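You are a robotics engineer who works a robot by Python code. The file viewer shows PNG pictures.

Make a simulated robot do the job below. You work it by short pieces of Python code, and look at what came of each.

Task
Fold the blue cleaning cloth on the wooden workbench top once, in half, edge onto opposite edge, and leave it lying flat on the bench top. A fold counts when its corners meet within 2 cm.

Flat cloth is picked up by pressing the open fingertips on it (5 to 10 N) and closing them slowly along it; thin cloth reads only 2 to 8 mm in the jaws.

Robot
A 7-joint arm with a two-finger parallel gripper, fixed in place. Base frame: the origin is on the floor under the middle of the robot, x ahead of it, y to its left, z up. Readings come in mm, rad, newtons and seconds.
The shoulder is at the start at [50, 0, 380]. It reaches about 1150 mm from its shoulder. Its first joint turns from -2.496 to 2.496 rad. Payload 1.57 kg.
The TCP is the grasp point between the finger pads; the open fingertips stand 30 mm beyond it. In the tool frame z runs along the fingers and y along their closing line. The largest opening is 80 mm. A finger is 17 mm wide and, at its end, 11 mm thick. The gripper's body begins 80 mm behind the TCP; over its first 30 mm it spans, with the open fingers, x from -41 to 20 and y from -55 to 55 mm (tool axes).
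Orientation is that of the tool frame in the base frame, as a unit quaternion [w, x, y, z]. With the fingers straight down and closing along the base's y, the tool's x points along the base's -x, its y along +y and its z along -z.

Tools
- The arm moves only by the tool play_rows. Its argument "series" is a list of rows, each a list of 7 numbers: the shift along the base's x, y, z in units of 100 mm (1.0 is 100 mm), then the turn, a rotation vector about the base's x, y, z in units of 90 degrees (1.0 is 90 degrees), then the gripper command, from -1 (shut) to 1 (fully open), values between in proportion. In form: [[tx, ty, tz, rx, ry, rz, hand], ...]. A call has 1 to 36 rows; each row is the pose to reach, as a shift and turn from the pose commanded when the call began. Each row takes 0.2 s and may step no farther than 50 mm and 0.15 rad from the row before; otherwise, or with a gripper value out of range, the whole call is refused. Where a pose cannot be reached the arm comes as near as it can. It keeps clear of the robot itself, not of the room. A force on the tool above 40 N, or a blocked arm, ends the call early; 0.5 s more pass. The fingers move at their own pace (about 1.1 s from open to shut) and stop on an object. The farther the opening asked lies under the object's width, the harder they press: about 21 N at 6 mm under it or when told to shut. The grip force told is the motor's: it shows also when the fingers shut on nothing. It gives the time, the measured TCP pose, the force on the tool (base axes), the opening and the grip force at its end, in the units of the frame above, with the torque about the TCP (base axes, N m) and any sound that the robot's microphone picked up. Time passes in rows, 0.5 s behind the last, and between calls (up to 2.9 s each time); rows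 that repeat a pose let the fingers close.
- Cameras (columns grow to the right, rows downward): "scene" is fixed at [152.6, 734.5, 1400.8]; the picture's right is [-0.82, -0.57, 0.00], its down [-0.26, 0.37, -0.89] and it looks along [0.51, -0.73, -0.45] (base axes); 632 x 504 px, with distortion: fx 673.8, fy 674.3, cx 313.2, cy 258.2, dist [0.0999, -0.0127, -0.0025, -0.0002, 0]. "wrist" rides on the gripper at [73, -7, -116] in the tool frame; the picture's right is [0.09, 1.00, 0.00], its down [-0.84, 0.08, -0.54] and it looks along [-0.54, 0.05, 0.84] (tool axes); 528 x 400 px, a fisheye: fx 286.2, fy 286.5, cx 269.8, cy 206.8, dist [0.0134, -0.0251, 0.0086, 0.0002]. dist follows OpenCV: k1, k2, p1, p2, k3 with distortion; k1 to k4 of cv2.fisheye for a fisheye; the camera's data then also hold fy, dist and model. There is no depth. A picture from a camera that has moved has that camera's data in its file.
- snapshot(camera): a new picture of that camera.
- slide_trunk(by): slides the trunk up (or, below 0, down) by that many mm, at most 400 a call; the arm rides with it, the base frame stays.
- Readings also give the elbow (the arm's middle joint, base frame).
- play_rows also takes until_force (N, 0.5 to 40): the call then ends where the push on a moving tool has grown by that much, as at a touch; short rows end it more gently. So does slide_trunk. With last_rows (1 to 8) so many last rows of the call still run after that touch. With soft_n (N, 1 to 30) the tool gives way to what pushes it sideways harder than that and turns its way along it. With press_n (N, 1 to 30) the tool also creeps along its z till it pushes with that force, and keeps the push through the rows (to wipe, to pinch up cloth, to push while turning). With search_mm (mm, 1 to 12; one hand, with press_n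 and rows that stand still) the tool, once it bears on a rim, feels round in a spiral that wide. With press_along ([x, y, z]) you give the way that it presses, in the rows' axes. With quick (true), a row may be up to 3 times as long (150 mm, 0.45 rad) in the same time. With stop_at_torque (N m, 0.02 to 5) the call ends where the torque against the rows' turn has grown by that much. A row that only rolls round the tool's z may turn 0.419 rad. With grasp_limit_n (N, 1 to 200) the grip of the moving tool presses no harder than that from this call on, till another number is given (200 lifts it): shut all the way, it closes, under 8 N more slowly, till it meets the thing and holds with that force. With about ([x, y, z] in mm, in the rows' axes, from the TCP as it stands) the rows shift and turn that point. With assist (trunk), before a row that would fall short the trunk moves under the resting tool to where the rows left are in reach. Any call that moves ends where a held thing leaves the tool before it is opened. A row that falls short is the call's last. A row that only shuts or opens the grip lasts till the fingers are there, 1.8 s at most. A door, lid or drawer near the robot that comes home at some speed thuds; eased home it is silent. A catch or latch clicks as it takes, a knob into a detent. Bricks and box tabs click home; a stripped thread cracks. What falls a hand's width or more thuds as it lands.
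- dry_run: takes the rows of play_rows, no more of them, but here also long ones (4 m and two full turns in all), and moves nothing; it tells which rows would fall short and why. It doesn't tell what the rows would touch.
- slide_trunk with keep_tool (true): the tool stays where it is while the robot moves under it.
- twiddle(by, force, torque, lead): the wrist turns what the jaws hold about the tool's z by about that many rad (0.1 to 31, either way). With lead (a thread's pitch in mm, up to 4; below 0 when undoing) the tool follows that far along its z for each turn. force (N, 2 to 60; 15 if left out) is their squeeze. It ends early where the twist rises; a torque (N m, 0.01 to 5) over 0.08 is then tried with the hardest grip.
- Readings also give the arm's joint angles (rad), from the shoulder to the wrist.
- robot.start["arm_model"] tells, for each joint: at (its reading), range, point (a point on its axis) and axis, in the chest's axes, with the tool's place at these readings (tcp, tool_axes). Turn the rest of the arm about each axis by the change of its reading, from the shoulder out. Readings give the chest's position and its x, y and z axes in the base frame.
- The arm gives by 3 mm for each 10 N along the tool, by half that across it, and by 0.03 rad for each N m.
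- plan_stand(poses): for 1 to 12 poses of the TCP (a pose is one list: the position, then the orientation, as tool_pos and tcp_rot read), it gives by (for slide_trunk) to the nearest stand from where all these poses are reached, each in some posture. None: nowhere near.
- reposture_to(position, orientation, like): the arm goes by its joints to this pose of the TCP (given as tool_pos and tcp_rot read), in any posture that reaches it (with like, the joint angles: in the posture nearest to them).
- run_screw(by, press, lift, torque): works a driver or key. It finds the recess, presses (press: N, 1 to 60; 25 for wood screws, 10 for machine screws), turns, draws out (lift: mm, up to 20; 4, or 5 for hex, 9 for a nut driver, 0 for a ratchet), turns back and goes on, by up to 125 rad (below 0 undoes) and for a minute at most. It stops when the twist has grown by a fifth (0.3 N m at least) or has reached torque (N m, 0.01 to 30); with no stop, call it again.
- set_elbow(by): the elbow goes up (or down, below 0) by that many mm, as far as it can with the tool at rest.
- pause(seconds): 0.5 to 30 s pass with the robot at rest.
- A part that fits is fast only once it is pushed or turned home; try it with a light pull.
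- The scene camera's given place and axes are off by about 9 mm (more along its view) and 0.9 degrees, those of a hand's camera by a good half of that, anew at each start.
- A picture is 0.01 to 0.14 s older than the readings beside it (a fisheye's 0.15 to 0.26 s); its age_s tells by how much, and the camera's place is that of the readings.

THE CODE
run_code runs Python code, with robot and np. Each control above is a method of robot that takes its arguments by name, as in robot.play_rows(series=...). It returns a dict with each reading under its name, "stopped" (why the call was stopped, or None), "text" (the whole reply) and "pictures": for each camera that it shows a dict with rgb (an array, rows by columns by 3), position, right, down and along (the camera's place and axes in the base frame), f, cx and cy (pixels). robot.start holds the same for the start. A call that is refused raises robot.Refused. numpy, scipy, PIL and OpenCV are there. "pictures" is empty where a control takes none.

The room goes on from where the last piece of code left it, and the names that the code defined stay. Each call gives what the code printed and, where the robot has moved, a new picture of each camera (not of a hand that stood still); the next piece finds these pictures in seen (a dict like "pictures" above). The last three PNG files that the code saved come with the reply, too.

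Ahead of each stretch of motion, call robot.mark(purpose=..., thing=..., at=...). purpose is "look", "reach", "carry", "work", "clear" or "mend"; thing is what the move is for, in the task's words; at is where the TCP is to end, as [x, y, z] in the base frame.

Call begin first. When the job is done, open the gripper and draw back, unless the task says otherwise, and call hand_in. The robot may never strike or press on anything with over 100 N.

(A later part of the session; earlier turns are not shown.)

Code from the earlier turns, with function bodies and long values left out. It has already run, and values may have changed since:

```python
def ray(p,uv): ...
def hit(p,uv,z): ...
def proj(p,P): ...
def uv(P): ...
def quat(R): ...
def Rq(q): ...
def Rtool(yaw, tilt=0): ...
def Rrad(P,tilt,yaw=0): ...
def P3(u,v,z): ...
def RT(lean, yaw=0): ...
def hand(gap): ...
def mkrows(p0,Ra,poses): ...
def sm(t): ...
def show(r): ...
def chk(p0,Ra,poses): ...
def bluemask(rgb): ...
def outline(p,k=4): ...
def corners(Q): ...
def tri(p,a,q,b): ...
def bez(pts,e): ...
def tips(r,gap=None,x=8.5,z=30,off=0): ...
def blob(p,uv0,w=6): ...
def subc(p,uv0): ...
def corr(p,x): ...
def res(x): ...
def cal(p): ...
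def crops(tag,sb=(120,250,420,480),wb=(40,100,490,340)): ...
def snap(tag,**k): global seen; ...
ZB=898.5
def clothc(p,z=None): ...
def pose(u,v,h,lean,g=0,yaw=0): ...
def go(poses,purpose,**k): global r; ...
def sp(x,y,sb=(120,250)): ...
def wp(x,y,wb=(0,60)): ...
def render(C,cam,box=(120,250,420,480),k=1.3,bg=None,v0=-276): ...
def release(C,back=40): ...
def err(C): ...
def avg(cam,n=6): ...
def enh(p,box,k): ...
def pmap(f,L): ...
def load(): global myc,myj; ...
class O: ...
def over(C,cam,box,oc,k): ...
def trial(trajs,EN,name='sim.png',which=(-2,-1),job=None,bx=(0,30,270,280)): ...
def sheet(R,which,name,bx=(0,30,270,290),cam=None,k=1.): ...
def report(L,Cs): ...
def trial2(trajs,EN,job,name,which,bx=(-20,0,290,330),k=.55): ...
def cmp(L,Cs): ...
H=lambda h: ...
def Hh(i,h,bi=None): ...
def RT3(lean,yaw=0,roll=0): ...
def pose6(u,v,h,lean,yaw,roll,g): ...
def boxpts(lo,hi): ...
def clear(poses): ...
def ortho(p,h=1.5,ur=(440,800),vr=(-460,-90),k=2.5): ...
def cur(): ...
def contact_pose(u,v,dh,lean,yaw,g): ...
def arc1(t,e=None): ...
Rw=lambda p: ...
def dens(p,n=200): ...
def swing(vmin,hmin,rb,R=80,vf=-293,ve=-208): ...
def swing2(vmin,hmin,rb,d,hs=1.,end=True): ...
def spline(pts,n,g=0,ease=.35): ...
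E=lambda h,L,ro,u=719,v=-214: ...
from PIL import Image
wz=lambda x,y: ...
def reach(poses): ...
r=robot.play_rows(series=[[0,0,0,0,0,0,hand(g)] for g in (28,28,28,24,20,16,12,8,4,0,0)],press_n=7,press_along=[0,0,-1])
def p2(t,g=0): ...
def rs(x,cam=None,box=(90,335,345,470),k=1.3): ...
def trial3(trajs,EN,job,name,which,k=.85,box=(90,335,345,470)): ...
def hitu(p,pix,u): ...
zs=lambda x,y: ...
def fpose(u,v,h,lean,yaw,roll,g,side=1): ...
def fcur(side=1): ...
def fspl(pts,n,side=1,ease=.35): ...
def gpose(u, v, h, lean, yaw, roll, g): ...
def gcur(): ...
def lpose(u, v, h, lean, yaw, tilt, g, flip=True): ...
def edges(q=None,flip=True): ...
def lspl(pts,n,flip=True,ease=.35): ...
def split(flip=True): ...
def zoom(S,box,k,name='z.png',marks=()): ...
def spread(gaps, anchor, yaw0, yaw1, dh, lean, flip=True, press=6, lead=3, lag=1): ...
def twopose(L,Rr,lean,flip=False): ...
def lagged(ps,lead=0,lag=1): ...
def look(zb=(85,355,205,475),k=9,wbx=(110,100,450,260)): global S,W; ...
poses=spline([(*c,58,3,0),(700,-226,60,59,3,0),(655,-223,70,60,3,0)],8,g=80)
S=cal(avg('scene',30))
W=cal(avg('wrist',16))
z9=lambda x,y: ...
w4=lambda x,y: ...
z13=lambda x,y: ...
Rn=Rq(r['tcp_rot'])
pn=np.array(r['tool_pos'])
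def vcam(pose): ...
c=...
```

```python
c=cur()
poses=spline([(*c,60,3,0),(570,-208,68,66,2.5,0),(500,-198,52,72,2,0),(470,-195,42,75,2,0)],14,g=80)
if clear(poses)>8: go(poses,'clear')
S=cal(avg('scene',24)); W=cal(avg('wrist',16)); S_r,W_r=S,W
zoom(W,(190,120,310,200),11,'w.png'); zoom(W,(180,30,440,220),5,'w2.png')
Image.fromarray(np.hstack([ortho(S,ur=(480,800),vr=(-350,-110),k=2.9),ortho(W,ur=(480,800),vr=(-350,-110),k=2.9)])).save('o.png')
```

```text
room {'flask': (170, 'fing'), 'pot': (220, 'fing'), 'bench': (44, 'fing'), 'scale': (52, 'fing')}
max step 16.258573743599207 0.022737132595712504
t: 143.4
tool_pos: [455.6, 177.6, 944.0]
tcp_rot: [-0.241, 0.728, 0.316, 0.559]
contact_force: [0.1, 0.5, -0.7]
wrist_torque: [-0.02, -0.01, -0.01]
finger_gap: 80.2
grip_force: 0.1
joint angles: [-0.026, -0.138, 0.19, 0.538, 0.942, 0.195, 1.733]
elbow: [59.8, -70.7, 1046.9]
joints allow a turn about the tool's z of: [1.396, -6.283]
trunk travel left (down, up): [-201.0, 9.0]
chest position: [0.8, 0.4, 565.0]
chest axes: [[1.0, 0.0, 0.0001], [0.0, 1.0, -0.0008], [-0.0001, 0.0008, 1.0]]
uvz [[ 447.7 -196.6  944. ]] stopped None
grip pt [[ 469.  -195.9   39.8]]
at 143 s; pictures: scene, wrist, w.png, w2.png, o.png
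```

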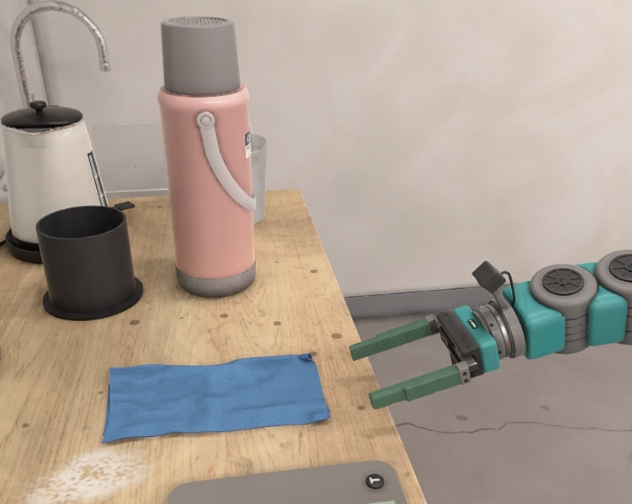

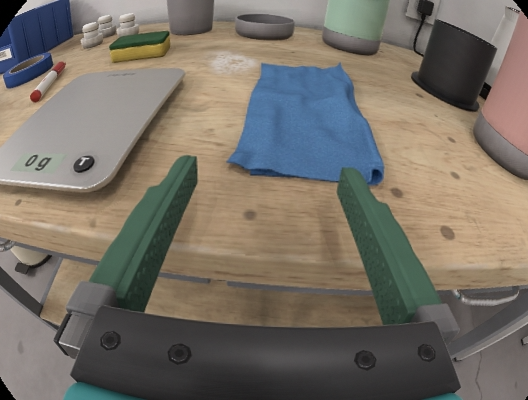

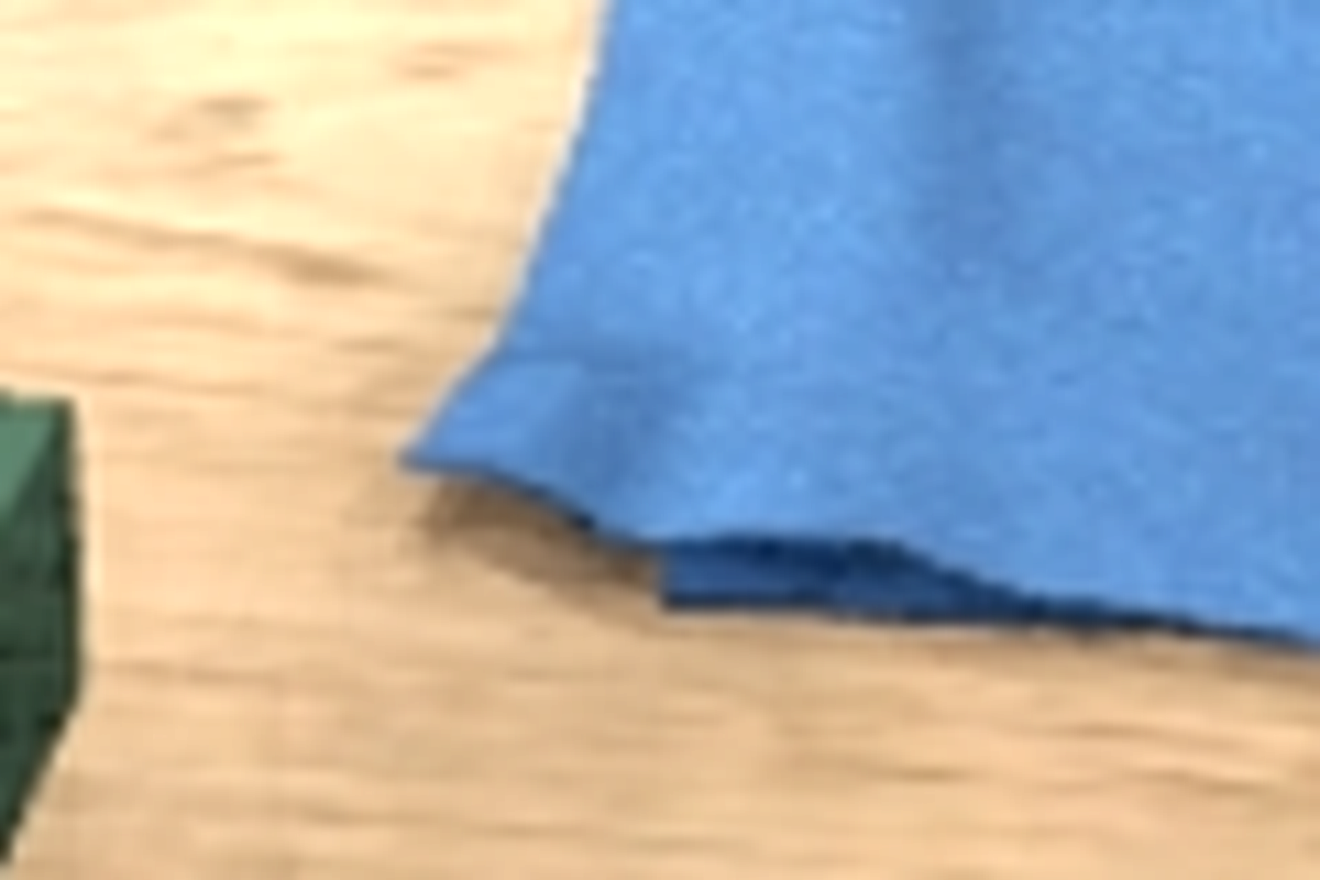

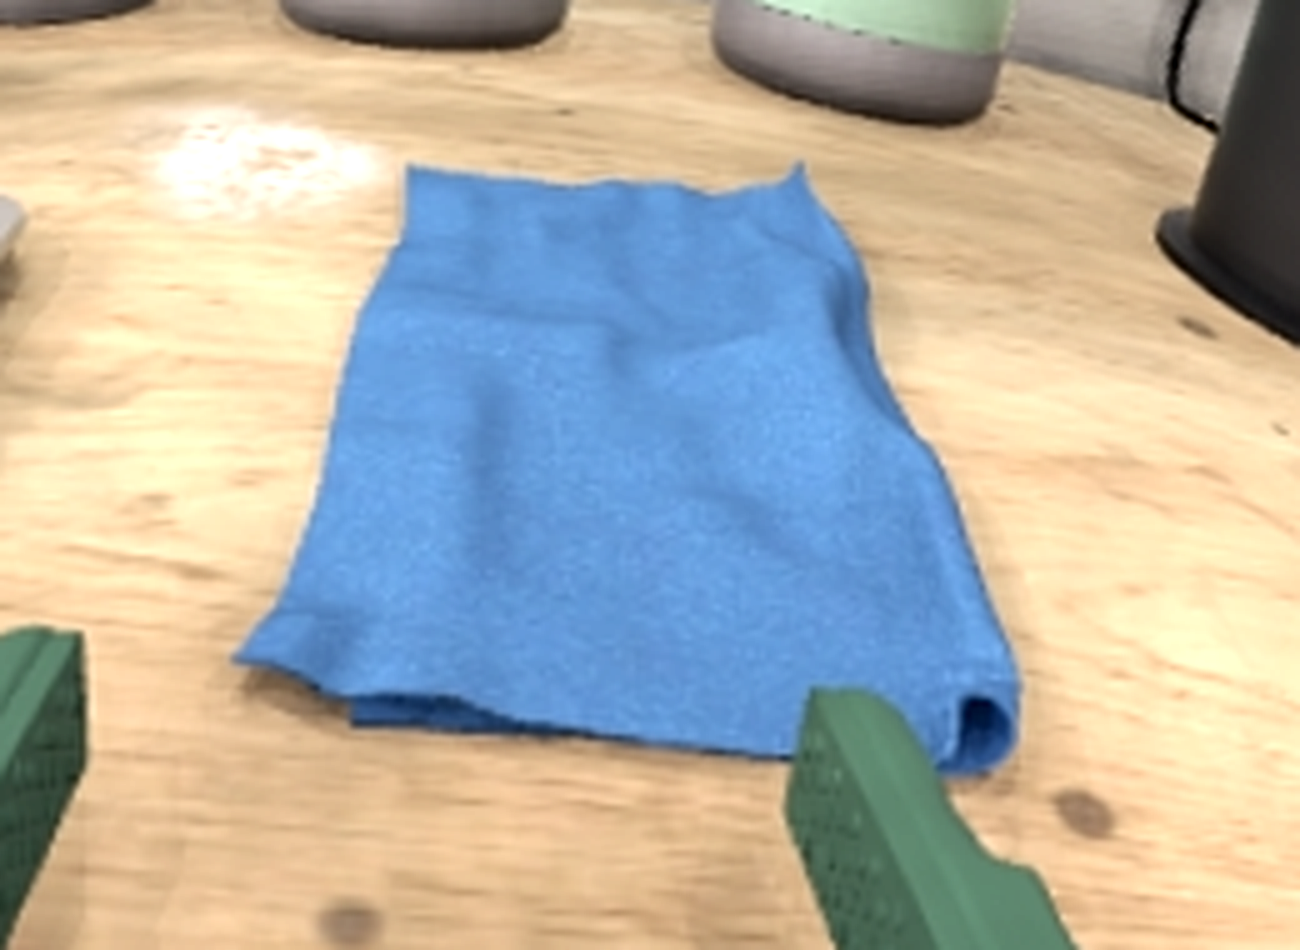

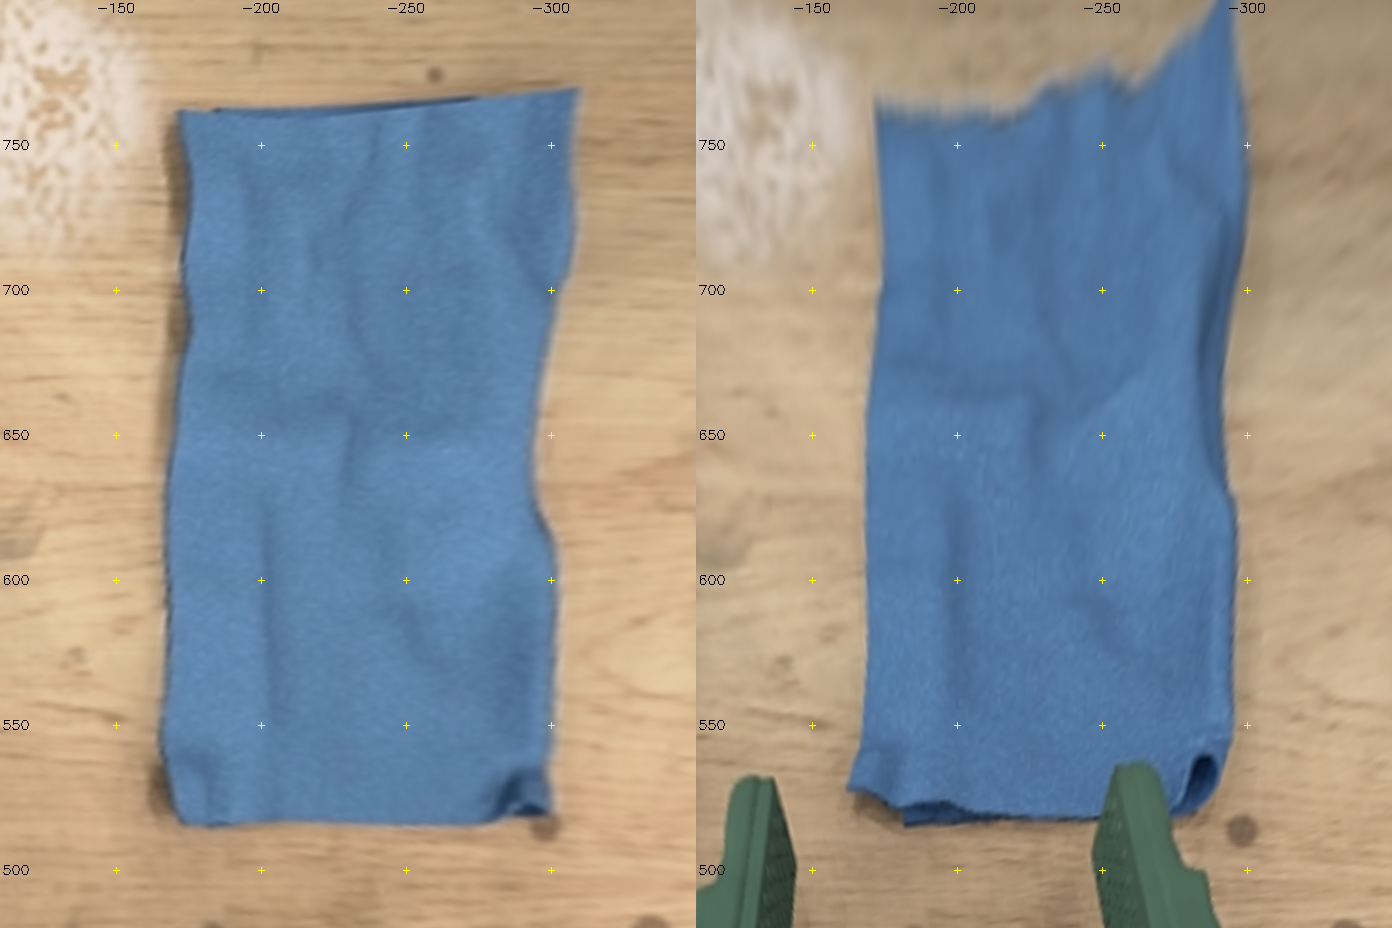

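```python
w11=lambda x,y:(190+(x+.5)/11-.5,120+(y+.5)/11-.5); w5=lambda x,y:(180+(x+.5)/5-.5,30+(y+.5)/5-.5)
a=tri(S,z13(719,937),W,w11(398,462))-[0,0,ZB]; b=tri(S,z13(710,872),W,w11(662,604))-[0,0,ZB]
print(a,b,np.linalg.norm(a.mean(0)-b.mean(0)))
print('loop top',tri(S,z13(448,108),W,w5(975,695))-[0,0,ZB])
for xy in [(1019,730),(960,775),(950,740),(955,705)]: print(xy,hitu(W,w5(*xy),519),hitu(W,w5(*xy),523))
for xy in [(500,470),(600,530),(660,542),(800,538),(900,545),(1030,597),(1200,622)]: print(xy,hitu(W,w11(*xy),517))
```

```text
[[ 517.5 -163.1    9.6]
 [ 517.7 -163.3    9.8]] [[ 514.8 -181.3    1.4]
 [ 515.1 -181.6    1.7]] 20.168912750006832
loop top [[ 523.3 -277.4   17. ]
 [ 522.5 -275.8   15. ]]
(1019, 730) [ 519.  -283.6   12.1] [ 523.  -285.8    8.9]
(960, 775) [ 519.  -277.2    1.4] [ 523.  -279.3   -2. ]
(950, 740) [ 519.  -273.1    8.3] [ 523.  -275.1    5. ]
(955, 705) [ 519.  -271.6   15.2] [ 523.  -273.6   12.1]
(500, 470) [ 517.  -170.3   10.5]
(600, 530) [ 517.  -177.1    6.1]
(660, 542) [ 517.  -181.1    5.5]
(800, 538) [ 517.  -190.5    7. ]
(900, 545) [ 517.  -197.1    7.3]
(1030, 597) [ 517.  -206.2    3.9]
(1200, 622) [ 517.  -217.9    3.2]
at 143 s; pictures: none, as the robot has not moved
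```

```python
for xy in [(662,604),(760,607),(870,613),(1000,622),(1150,634),(1300,648)]: print(uv(hit(W,[w11(*xy)],ZB+1)))
e=edges(flip=False); print(e)
key=[(*e[0],75,2,0,80),(484,-172,22,79,4,2,64),(499,-186,11,83,6,4.5,52),(506,-189.5,6.5,85,7,5.5,52),(510,-189.5,5.2,85,7,5.5,52)]
poses=lspl(key,11,flip=False); print(edges(poses[-1],False))
clear([lpose(521,-189.5,2.5,85,7,.6,52,False),lpose(521,-189.5,2.5,85,6,.6,68,False)])
if clear(poses)>8: go(poses,'mend')
print(edges(flip=False))
S=cal(avg('scene',12)); W=cal(avg('wrist',8)); zoom(W,(170,110,400,240),6,'w.png'); zoom(S,(275,345,365,435),11,marks=edges(flip=False))
```

```text
[[ 515.9 -181.6  899.5]]
[[ 516.6 -188.2  899.5]]
[[ 517.  -195.6  899.5]]
[[ 517.4 -204.5  899.5]]
[[ 517.8 -214.8  899.5]]
[[ 518.  -225.3  899.5]]
[[ 473.  -150.2   29.4]
 [ 476.  -241.3   29.6]]
[[ 510.  -189.5    5.2]
 [ 518.2 -251.7   11.2]]
room {'flask': (220, 'fing'), 'pot': (321, 'fing'), 'bench': (6, 'fing'), 'scale': (91, 'body')}
room {'flask': (239, 'fing'), 'pot': (339, 'fing'), 'bench': (8, 'fing'), 'scale': (58, 'fing')}
[[ 473.  -150.2   29.4]
 [ 476.  -241.3   29.6]]
at 143 s; pictures: w.png, z.png
```

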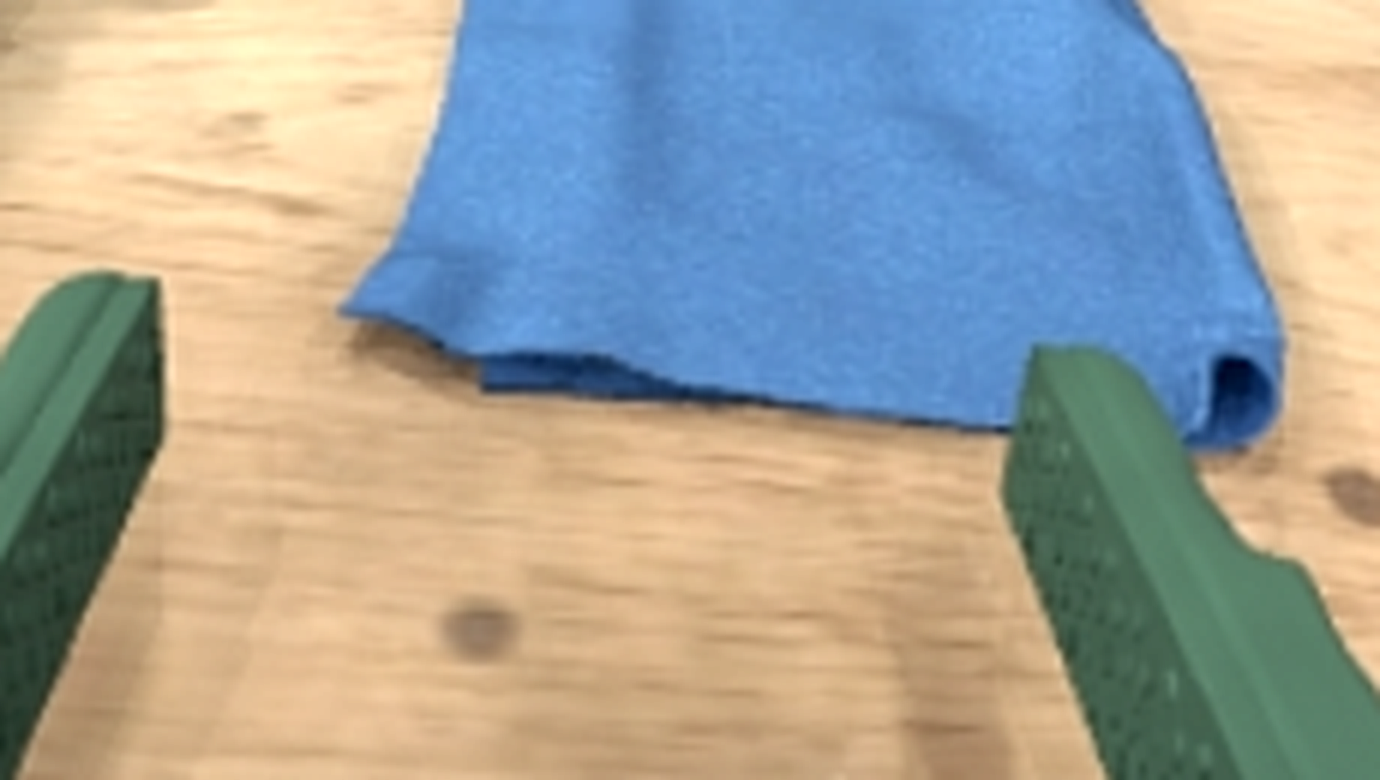

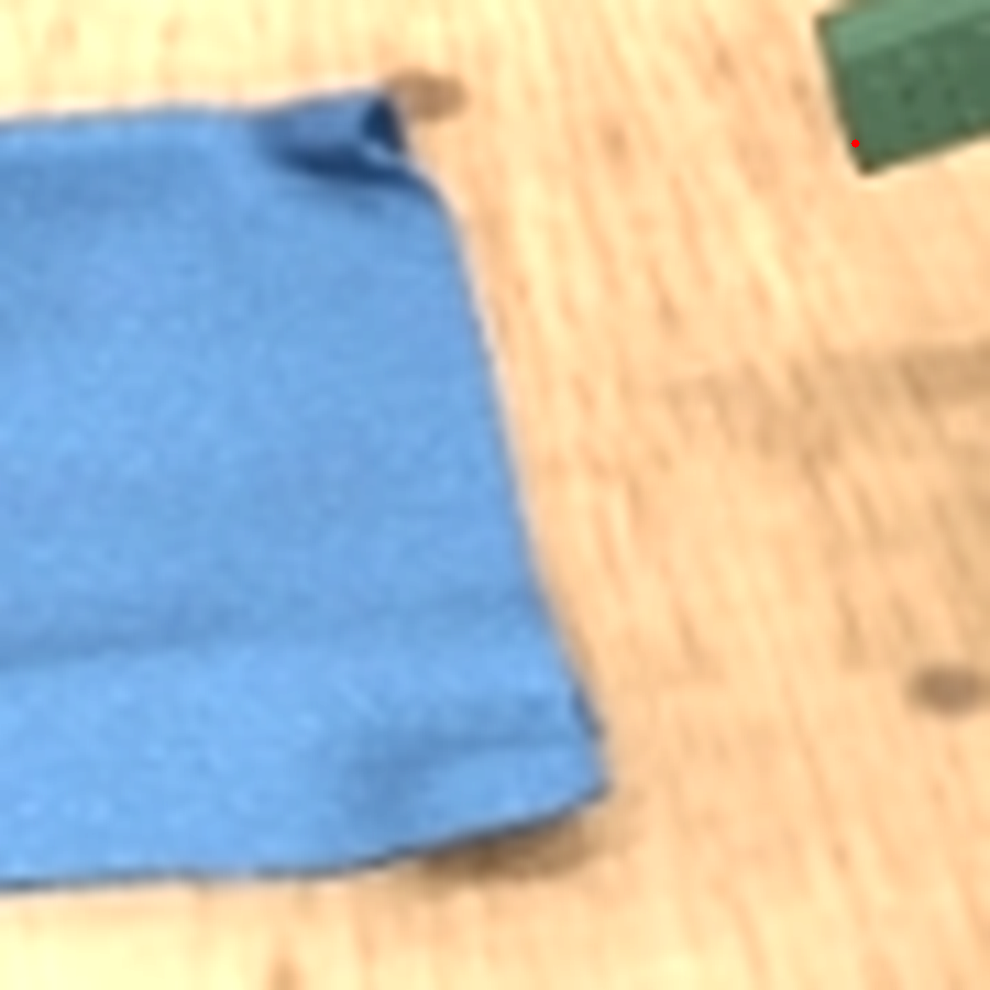

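```python
e=edges(flip=False)
key=[(*e[0],75,2,0,80),(484,-172,22,78,4,2,64),(499,-186,11,82,6,4.5,52),(506,-189.5,6.5,83.5,7,5.5,52),(510,-189.5,5.2,83.5,7,5.5,52)]
poses=lspl(key,11,flip=False)
clear([lpose(521,-189.5,2.5,83.5,7,.6,52,False)])
if clear(poses)>8: go(poses,'mend')
print(edges(flip=False))
S=cal(avg('scene',12)); W=cal(avg('wrist',8)); zoom(W,(170,110,400,240),6,'w.png'); zoom(S,(275,345,365,435),11,marks=edges(flip=False))
```

```text
room {'flask': (233, 'fing'), 'pot': (329, 'fing'), 'bench': (8, 'fing'), 'scale': (91, 'body')}
room {'flask': (239, 'fing'), 'pot': (339, 'fing'), 'bench': (9, 'fing'), 'scale': (58, 'fing')}
max step 5.570781843818749 0.025638342515810084
t: 146.2
tool_pos: [500.9, 185.8, 918.9]
tcp_rot: [-0.265, 0.655, 0.356, 0.612]
contact_force: [-0.6, 0.7, 0.9]
wrist_torque: [-0.02, 0.03, 0.03]
finger_gap: 51.8
grip_force: 0.1
joint angles: [-0.077, -0.086, 0.447, 0.55, 0.791, 0.115, 1.347]
elbow: [150.0, -148.8, 980.6]
joints allow a turn about the tool's z of: [1.92, -5.411]
trunk travel left (down, up): [-201.0, 9.0]
chest position: [1.1, 0.2, 565.0]
chest axes: [[1.0, 0.0, -0.0003], [0.0, 1.0, -0.0005], [0.0003, 0.0005, 1.0]]
uvz [[ 485.6 -222.8  918.9]] stopped None
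grip pt [[ 507.3 -220.2   18. ]]
[[ 510.2 -189.1    5.9]
 [ 518.4 -251.1   11.4]]
at 146 s; pictures: scene, wrist, w.png, z.png
```

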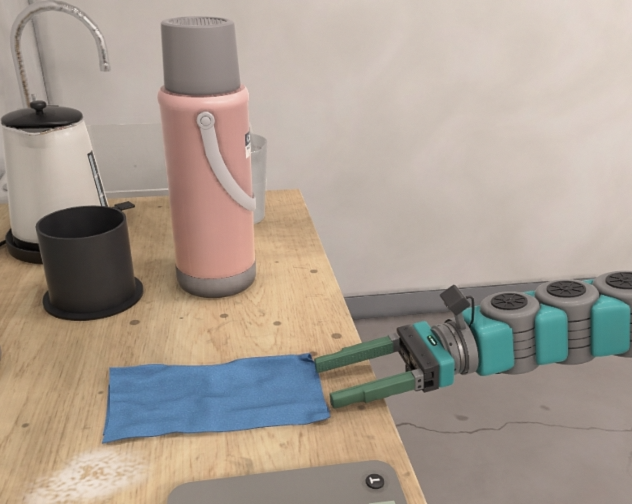

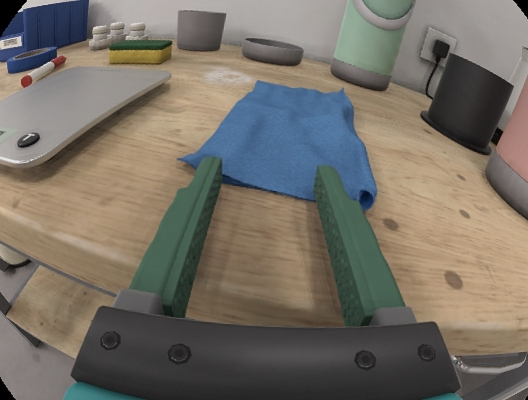

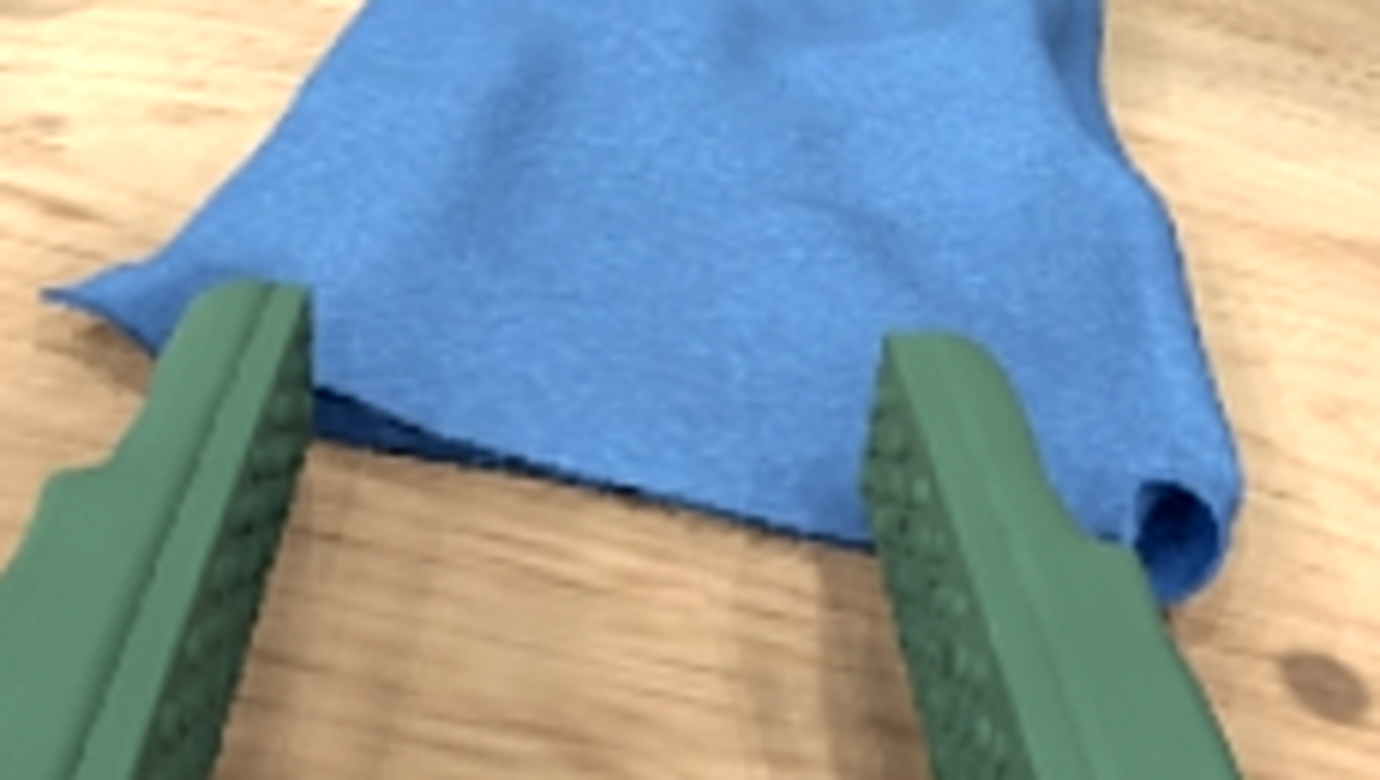

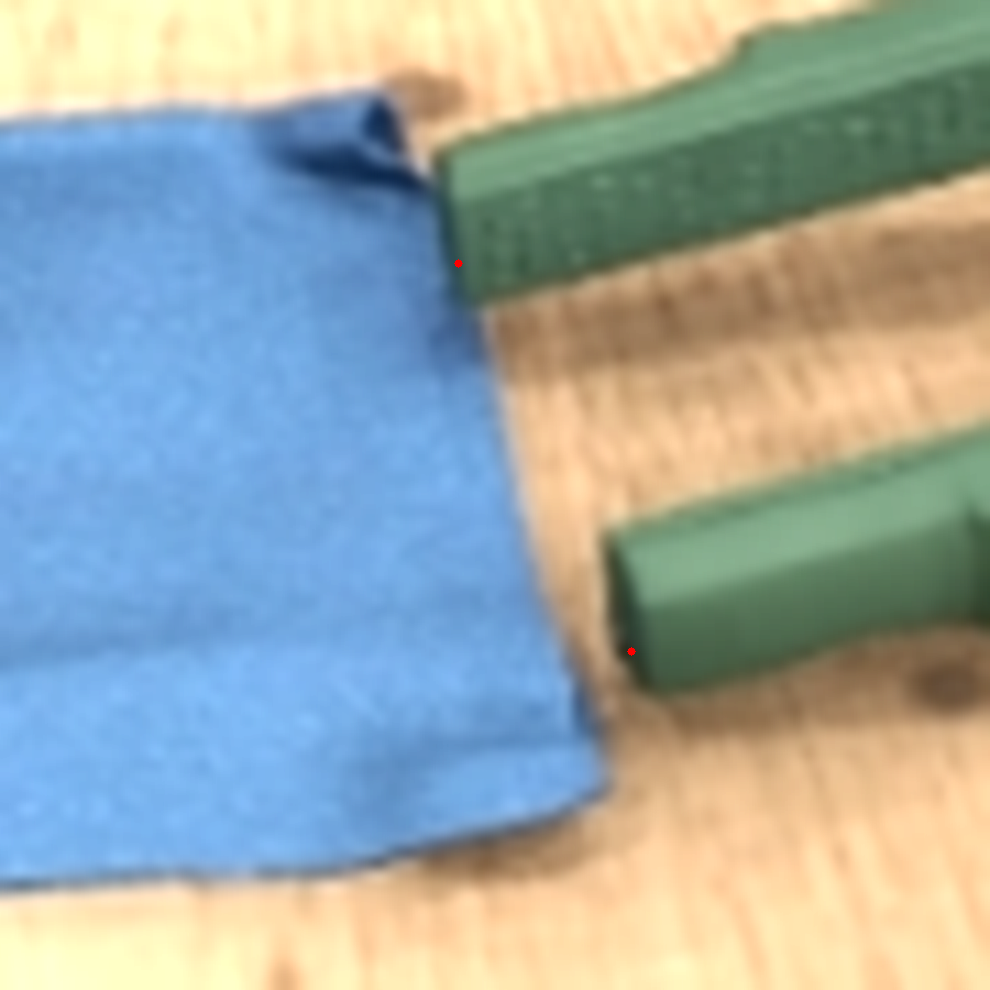

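```python
t1=np.degrees(1.15/63)
poses=[lpose(u,-189.3,h,83.5,7.2,t,52,False) for u,h,t in ((513,4.8,5.5),(516.5,4.4,5.5),(520,4.3,5),(522.3,4.2,4),(522.5,4.1,2.5),(522.5,3.7,t1),(522.5,2.4,t1),(522.5,1,t1),(522.5,-.5,t1))]
if clear(poses)>4: go(poses,'mend',until_force=3)
print(edges(flip=False)); split(False)
S=cal(avg('scene',12)); W=cal(avg('wrist',8)); zoom(W,(170,110,400,240),6,'w.png'); zoom(S,(275,345,365,435),11,marks=edges(flip=False))
```

```text
room {'flask': (232, 'fing'), 'pot': (328, 'fing'), 'bench': (4, 'fing'), 'scale': (89, 'body')}
[[ 510.2 -189.1    5.9]
 [ 518.4 -251.1   11.4]]
N left 0.5 right 0.4 [-0.6  0.7  0.9]
at 146 s; pictures: w.png, z.png
```

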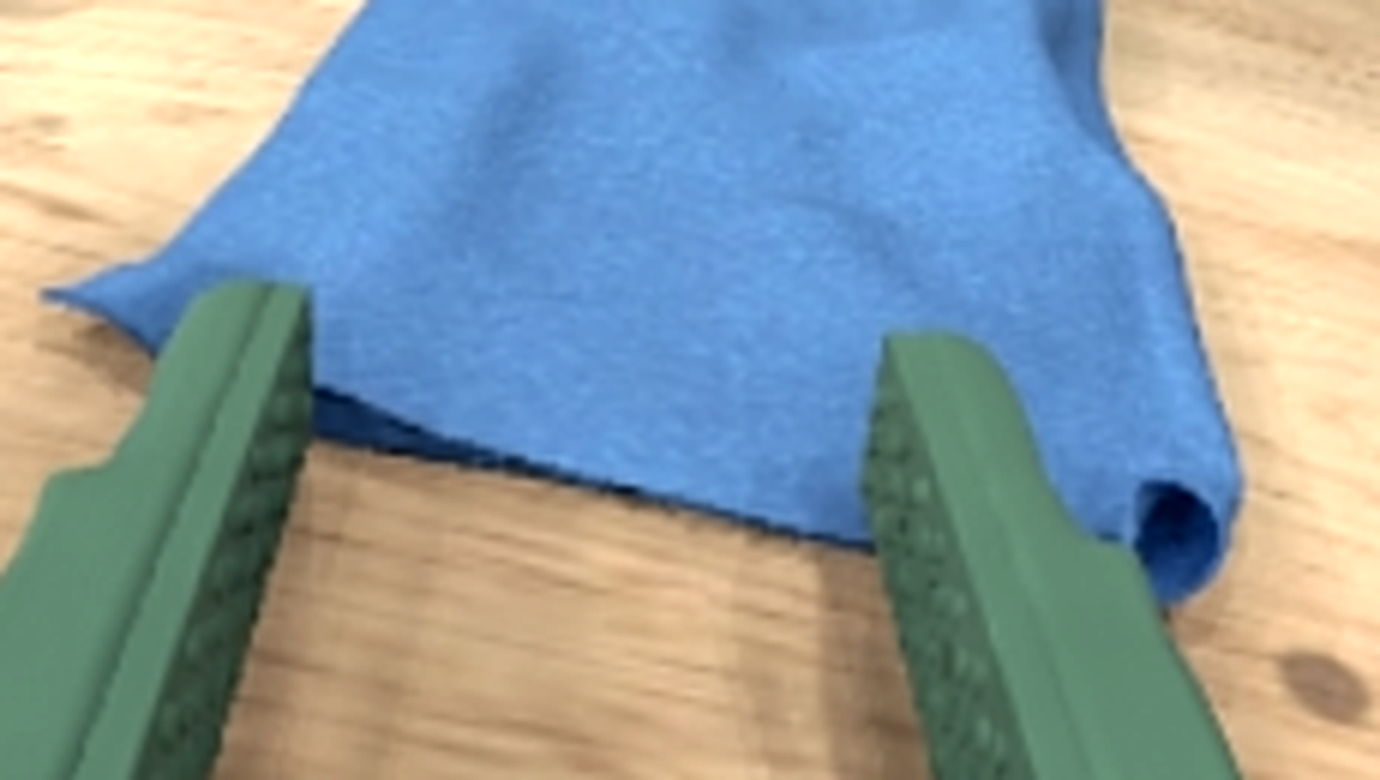

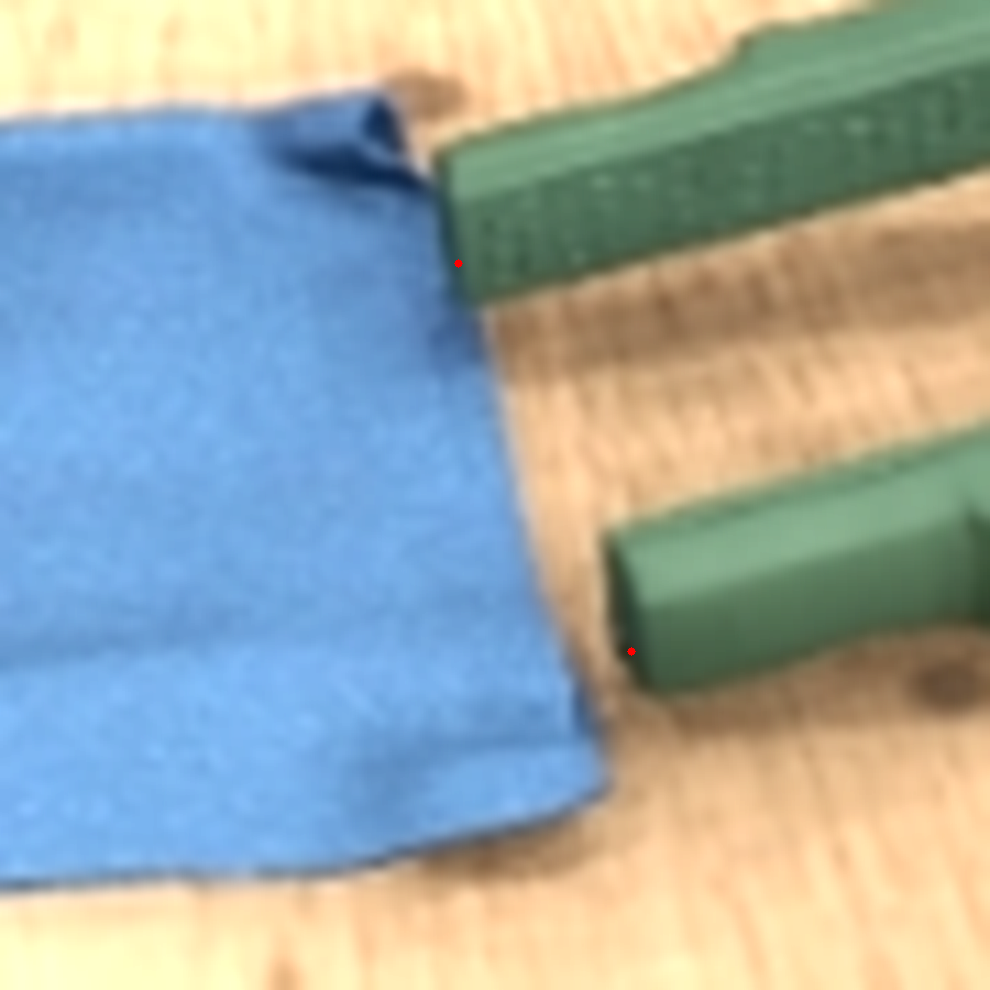

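```python
if clear(poses[:-2])>5: go(poses,'mend',until_force=3)
print(edges(flip=False)); split(False)
S=cal(avg('scene',12)); W=cal(avg('wrist',8)); zoom(W,(170,110,400,240),6,'w.png'); zoom(S,(275,345,365,435),11,marks=edges(flip=False))
```

```text
room {'flask': (232, 'fing'), 'pot': (328, 'fing'), 'bench': (7, 'fing'), 'scale': (89, 'body')}
max step 3.522782990761693 0.026179938779914945
t: 148.4
tool_pos: [510.5, 194.1, 914.7]
tcp_rot: [-0.285, 0.667, 0.337, 0.6]
contact_force: [-0.5, -0.6, 0.5]
wrist_torque: [0.01, -0.01, 0.0]
finger_gap: 51.8
grip_force: 0.1
joint angles: [-0.113, -0.079, 0.442, 0.545, 0.822, 0.112, 1.384]
elbow: [160.5, -144.9, 984.6]
joints allow a turn about the tool's z of: [1.92, -5.411]
trunk travel left (down, up): [-201.0, 9.0]
chest position: [1.1, 0.2, 565.0]
chest axes: [[1.0, 0.0, -0.0003], [0.0, 1.0, -0.0005], [0.0003, 0.0005, 1.0]]
stopped in row 8: the force on the tool changed by as much as was asked; the commanded pose now lies on the row's line, as far along as the tool got
uvz [[ 498.2 -223.7  914.7]] stopped stopped in row 8: the force on the tool changed by as much as was asked; the commanded pose now lies on the row's line, as far along as the tool got
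grip pt [[ 519.9 -221.    13.6]]
[[ 522.8 -189.2    3.5]
 [ 530.9 -251.4    5. ]]
N left 0.2 right 0.3 [-0.5 -0.6  0.5]
at 148 s; pictures: scene, wrist, w.png, z.png
```

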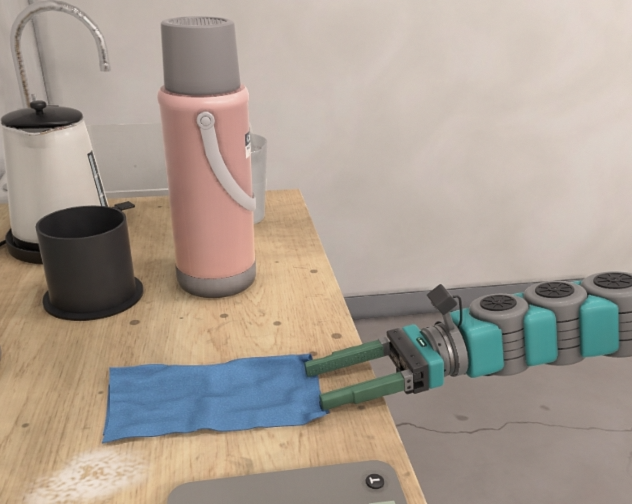

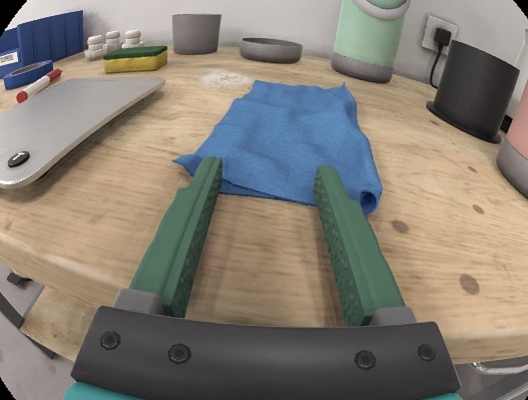

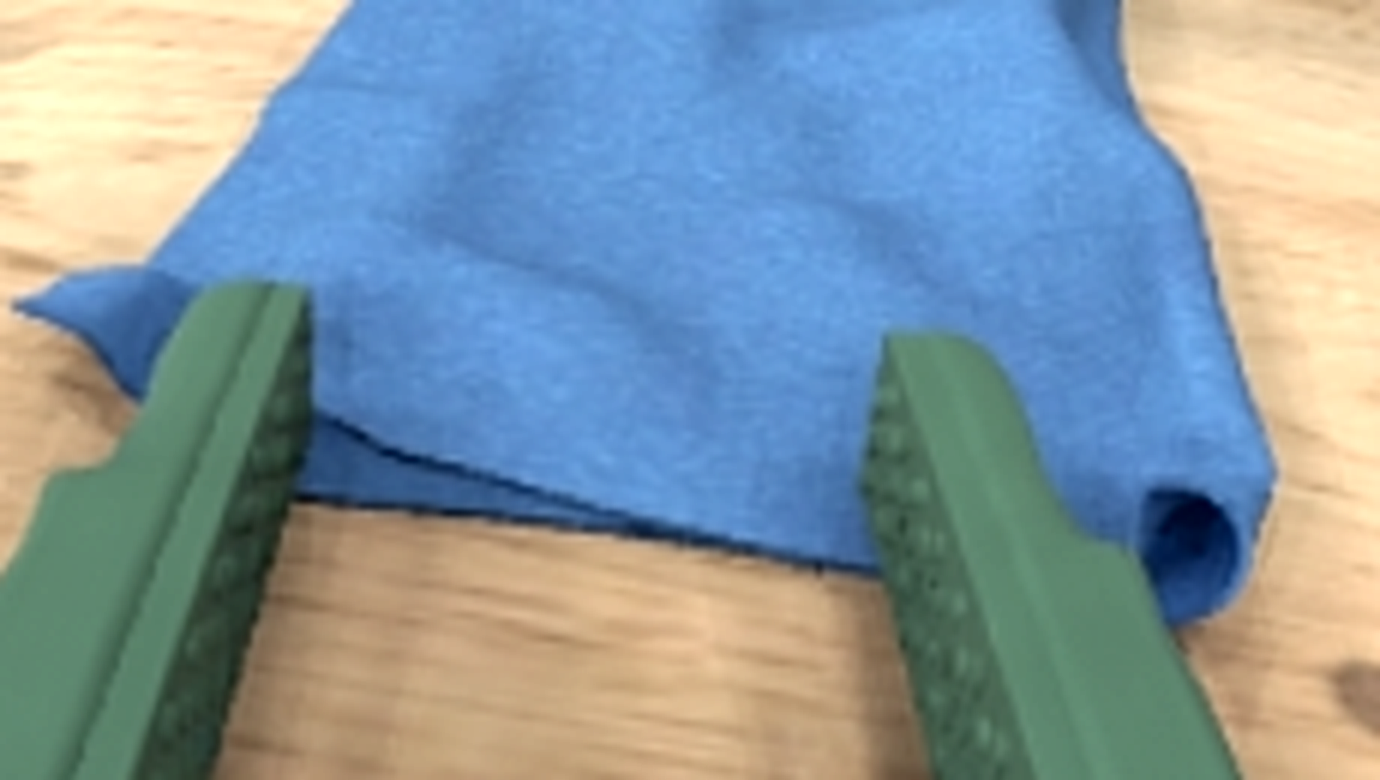

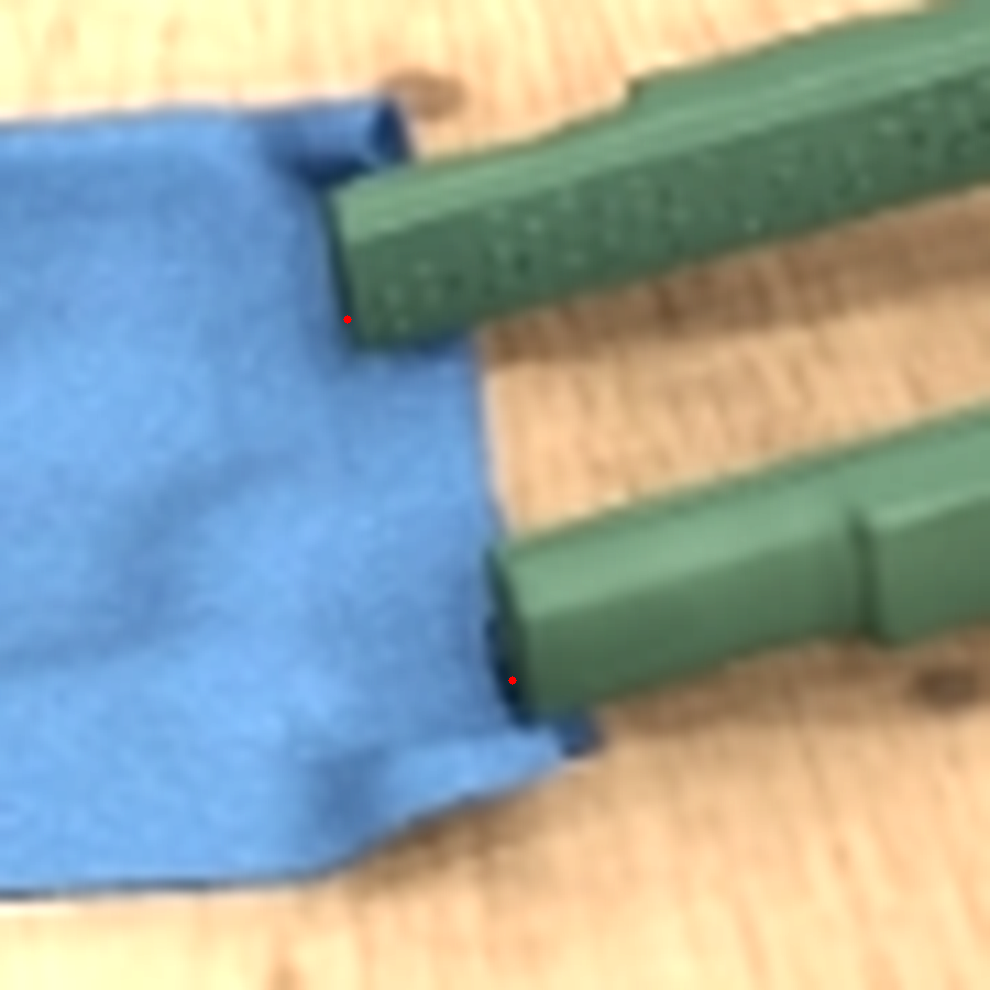

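```python
e=edges(flip=False); eL=e[0].copy(); eR=e[1].copy(); eR[2]=eL[2]+1.15
path=[twopose(eL,eR+np.array([2,-14.5,0])*t,83.5) for t in np.linspace(0,1,5)]
arm=[path[0]]*5+path[1:]; gs=[52]*4+[p[2] for p in path[1:]]+[path[-1][2]]
poses=[(a[0],a[1],g) for a,g in zip(arm,gs)]; print(np.round(gs,1))
if clear(poses)>5: go(poses,'mend',press_n=6,press_along=[0,0,-1])
print(edges(flip=False)); split(False)
S=cal(avg('scene',12)); W=cal(avg('wrist',8)); zoom(W,(150,110,400,240),5,'w.png'); zoom(S,(275,345,365,435),11,marks=edges(flip=False))
Image.fromarray(np.hstack([ortho(S_r,ur=(480,800),vr=(-350,-110),k=2.9),ortho(S,ur=(480,800),vr=(-350,-110),k=2.9)])).save('o.png')
```

```text
[52.  52.  52.  52.  55.5 59.1 62.8 66.4 66.4]
room {'flask': (219, 'fing'), 'pot': (318, 'fing'), 'bench': (8, 'fing'), 'scale': (91, 'body')}
max step 1.8548157631533335 0.007194072931543973
t: 150.5
tool_pos: [515.4, 188.4, 912.4]
tcp_rot: [-0.291, 0.667, 0.332, 0.6]
contact_force: [-1.3, 0.9, 5.0]
wrist_torque: [0.11, -0.06, 0.08]
finger_gap: 66.8
grip_force: 0.1
joint angles: [-0.103, -0.073, 0.449, 0.543, 0.82, 0.117, 1.379]
elbow: [168.7, -145.1, 975.6]
joints allow a turn about the tool's z of: [1.92, -5.411]
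trunk travel left (down, up): [-201.0, 9.0]
chest position: [0.8, 0.2, 565.0]
chest axes: [[1.0, 0.0001, 0.0002], [-0.0001, 1.0, -0.0005], [-0.0002, 0.0005, 1.0]]
uvz [[ 497.7 -231.2  912.4]] stopped None
grip pt [[ 519.3 -228.4   11.5]]
[[ 521.3 -189.     1.7]
 [ 531.3 -266.2    2.5]]
N left 2.5 right 2.5 [-1.3  0.9  5. ]
at 150 s; pictures: scene, wrist, w.png, z.png, o.png
```

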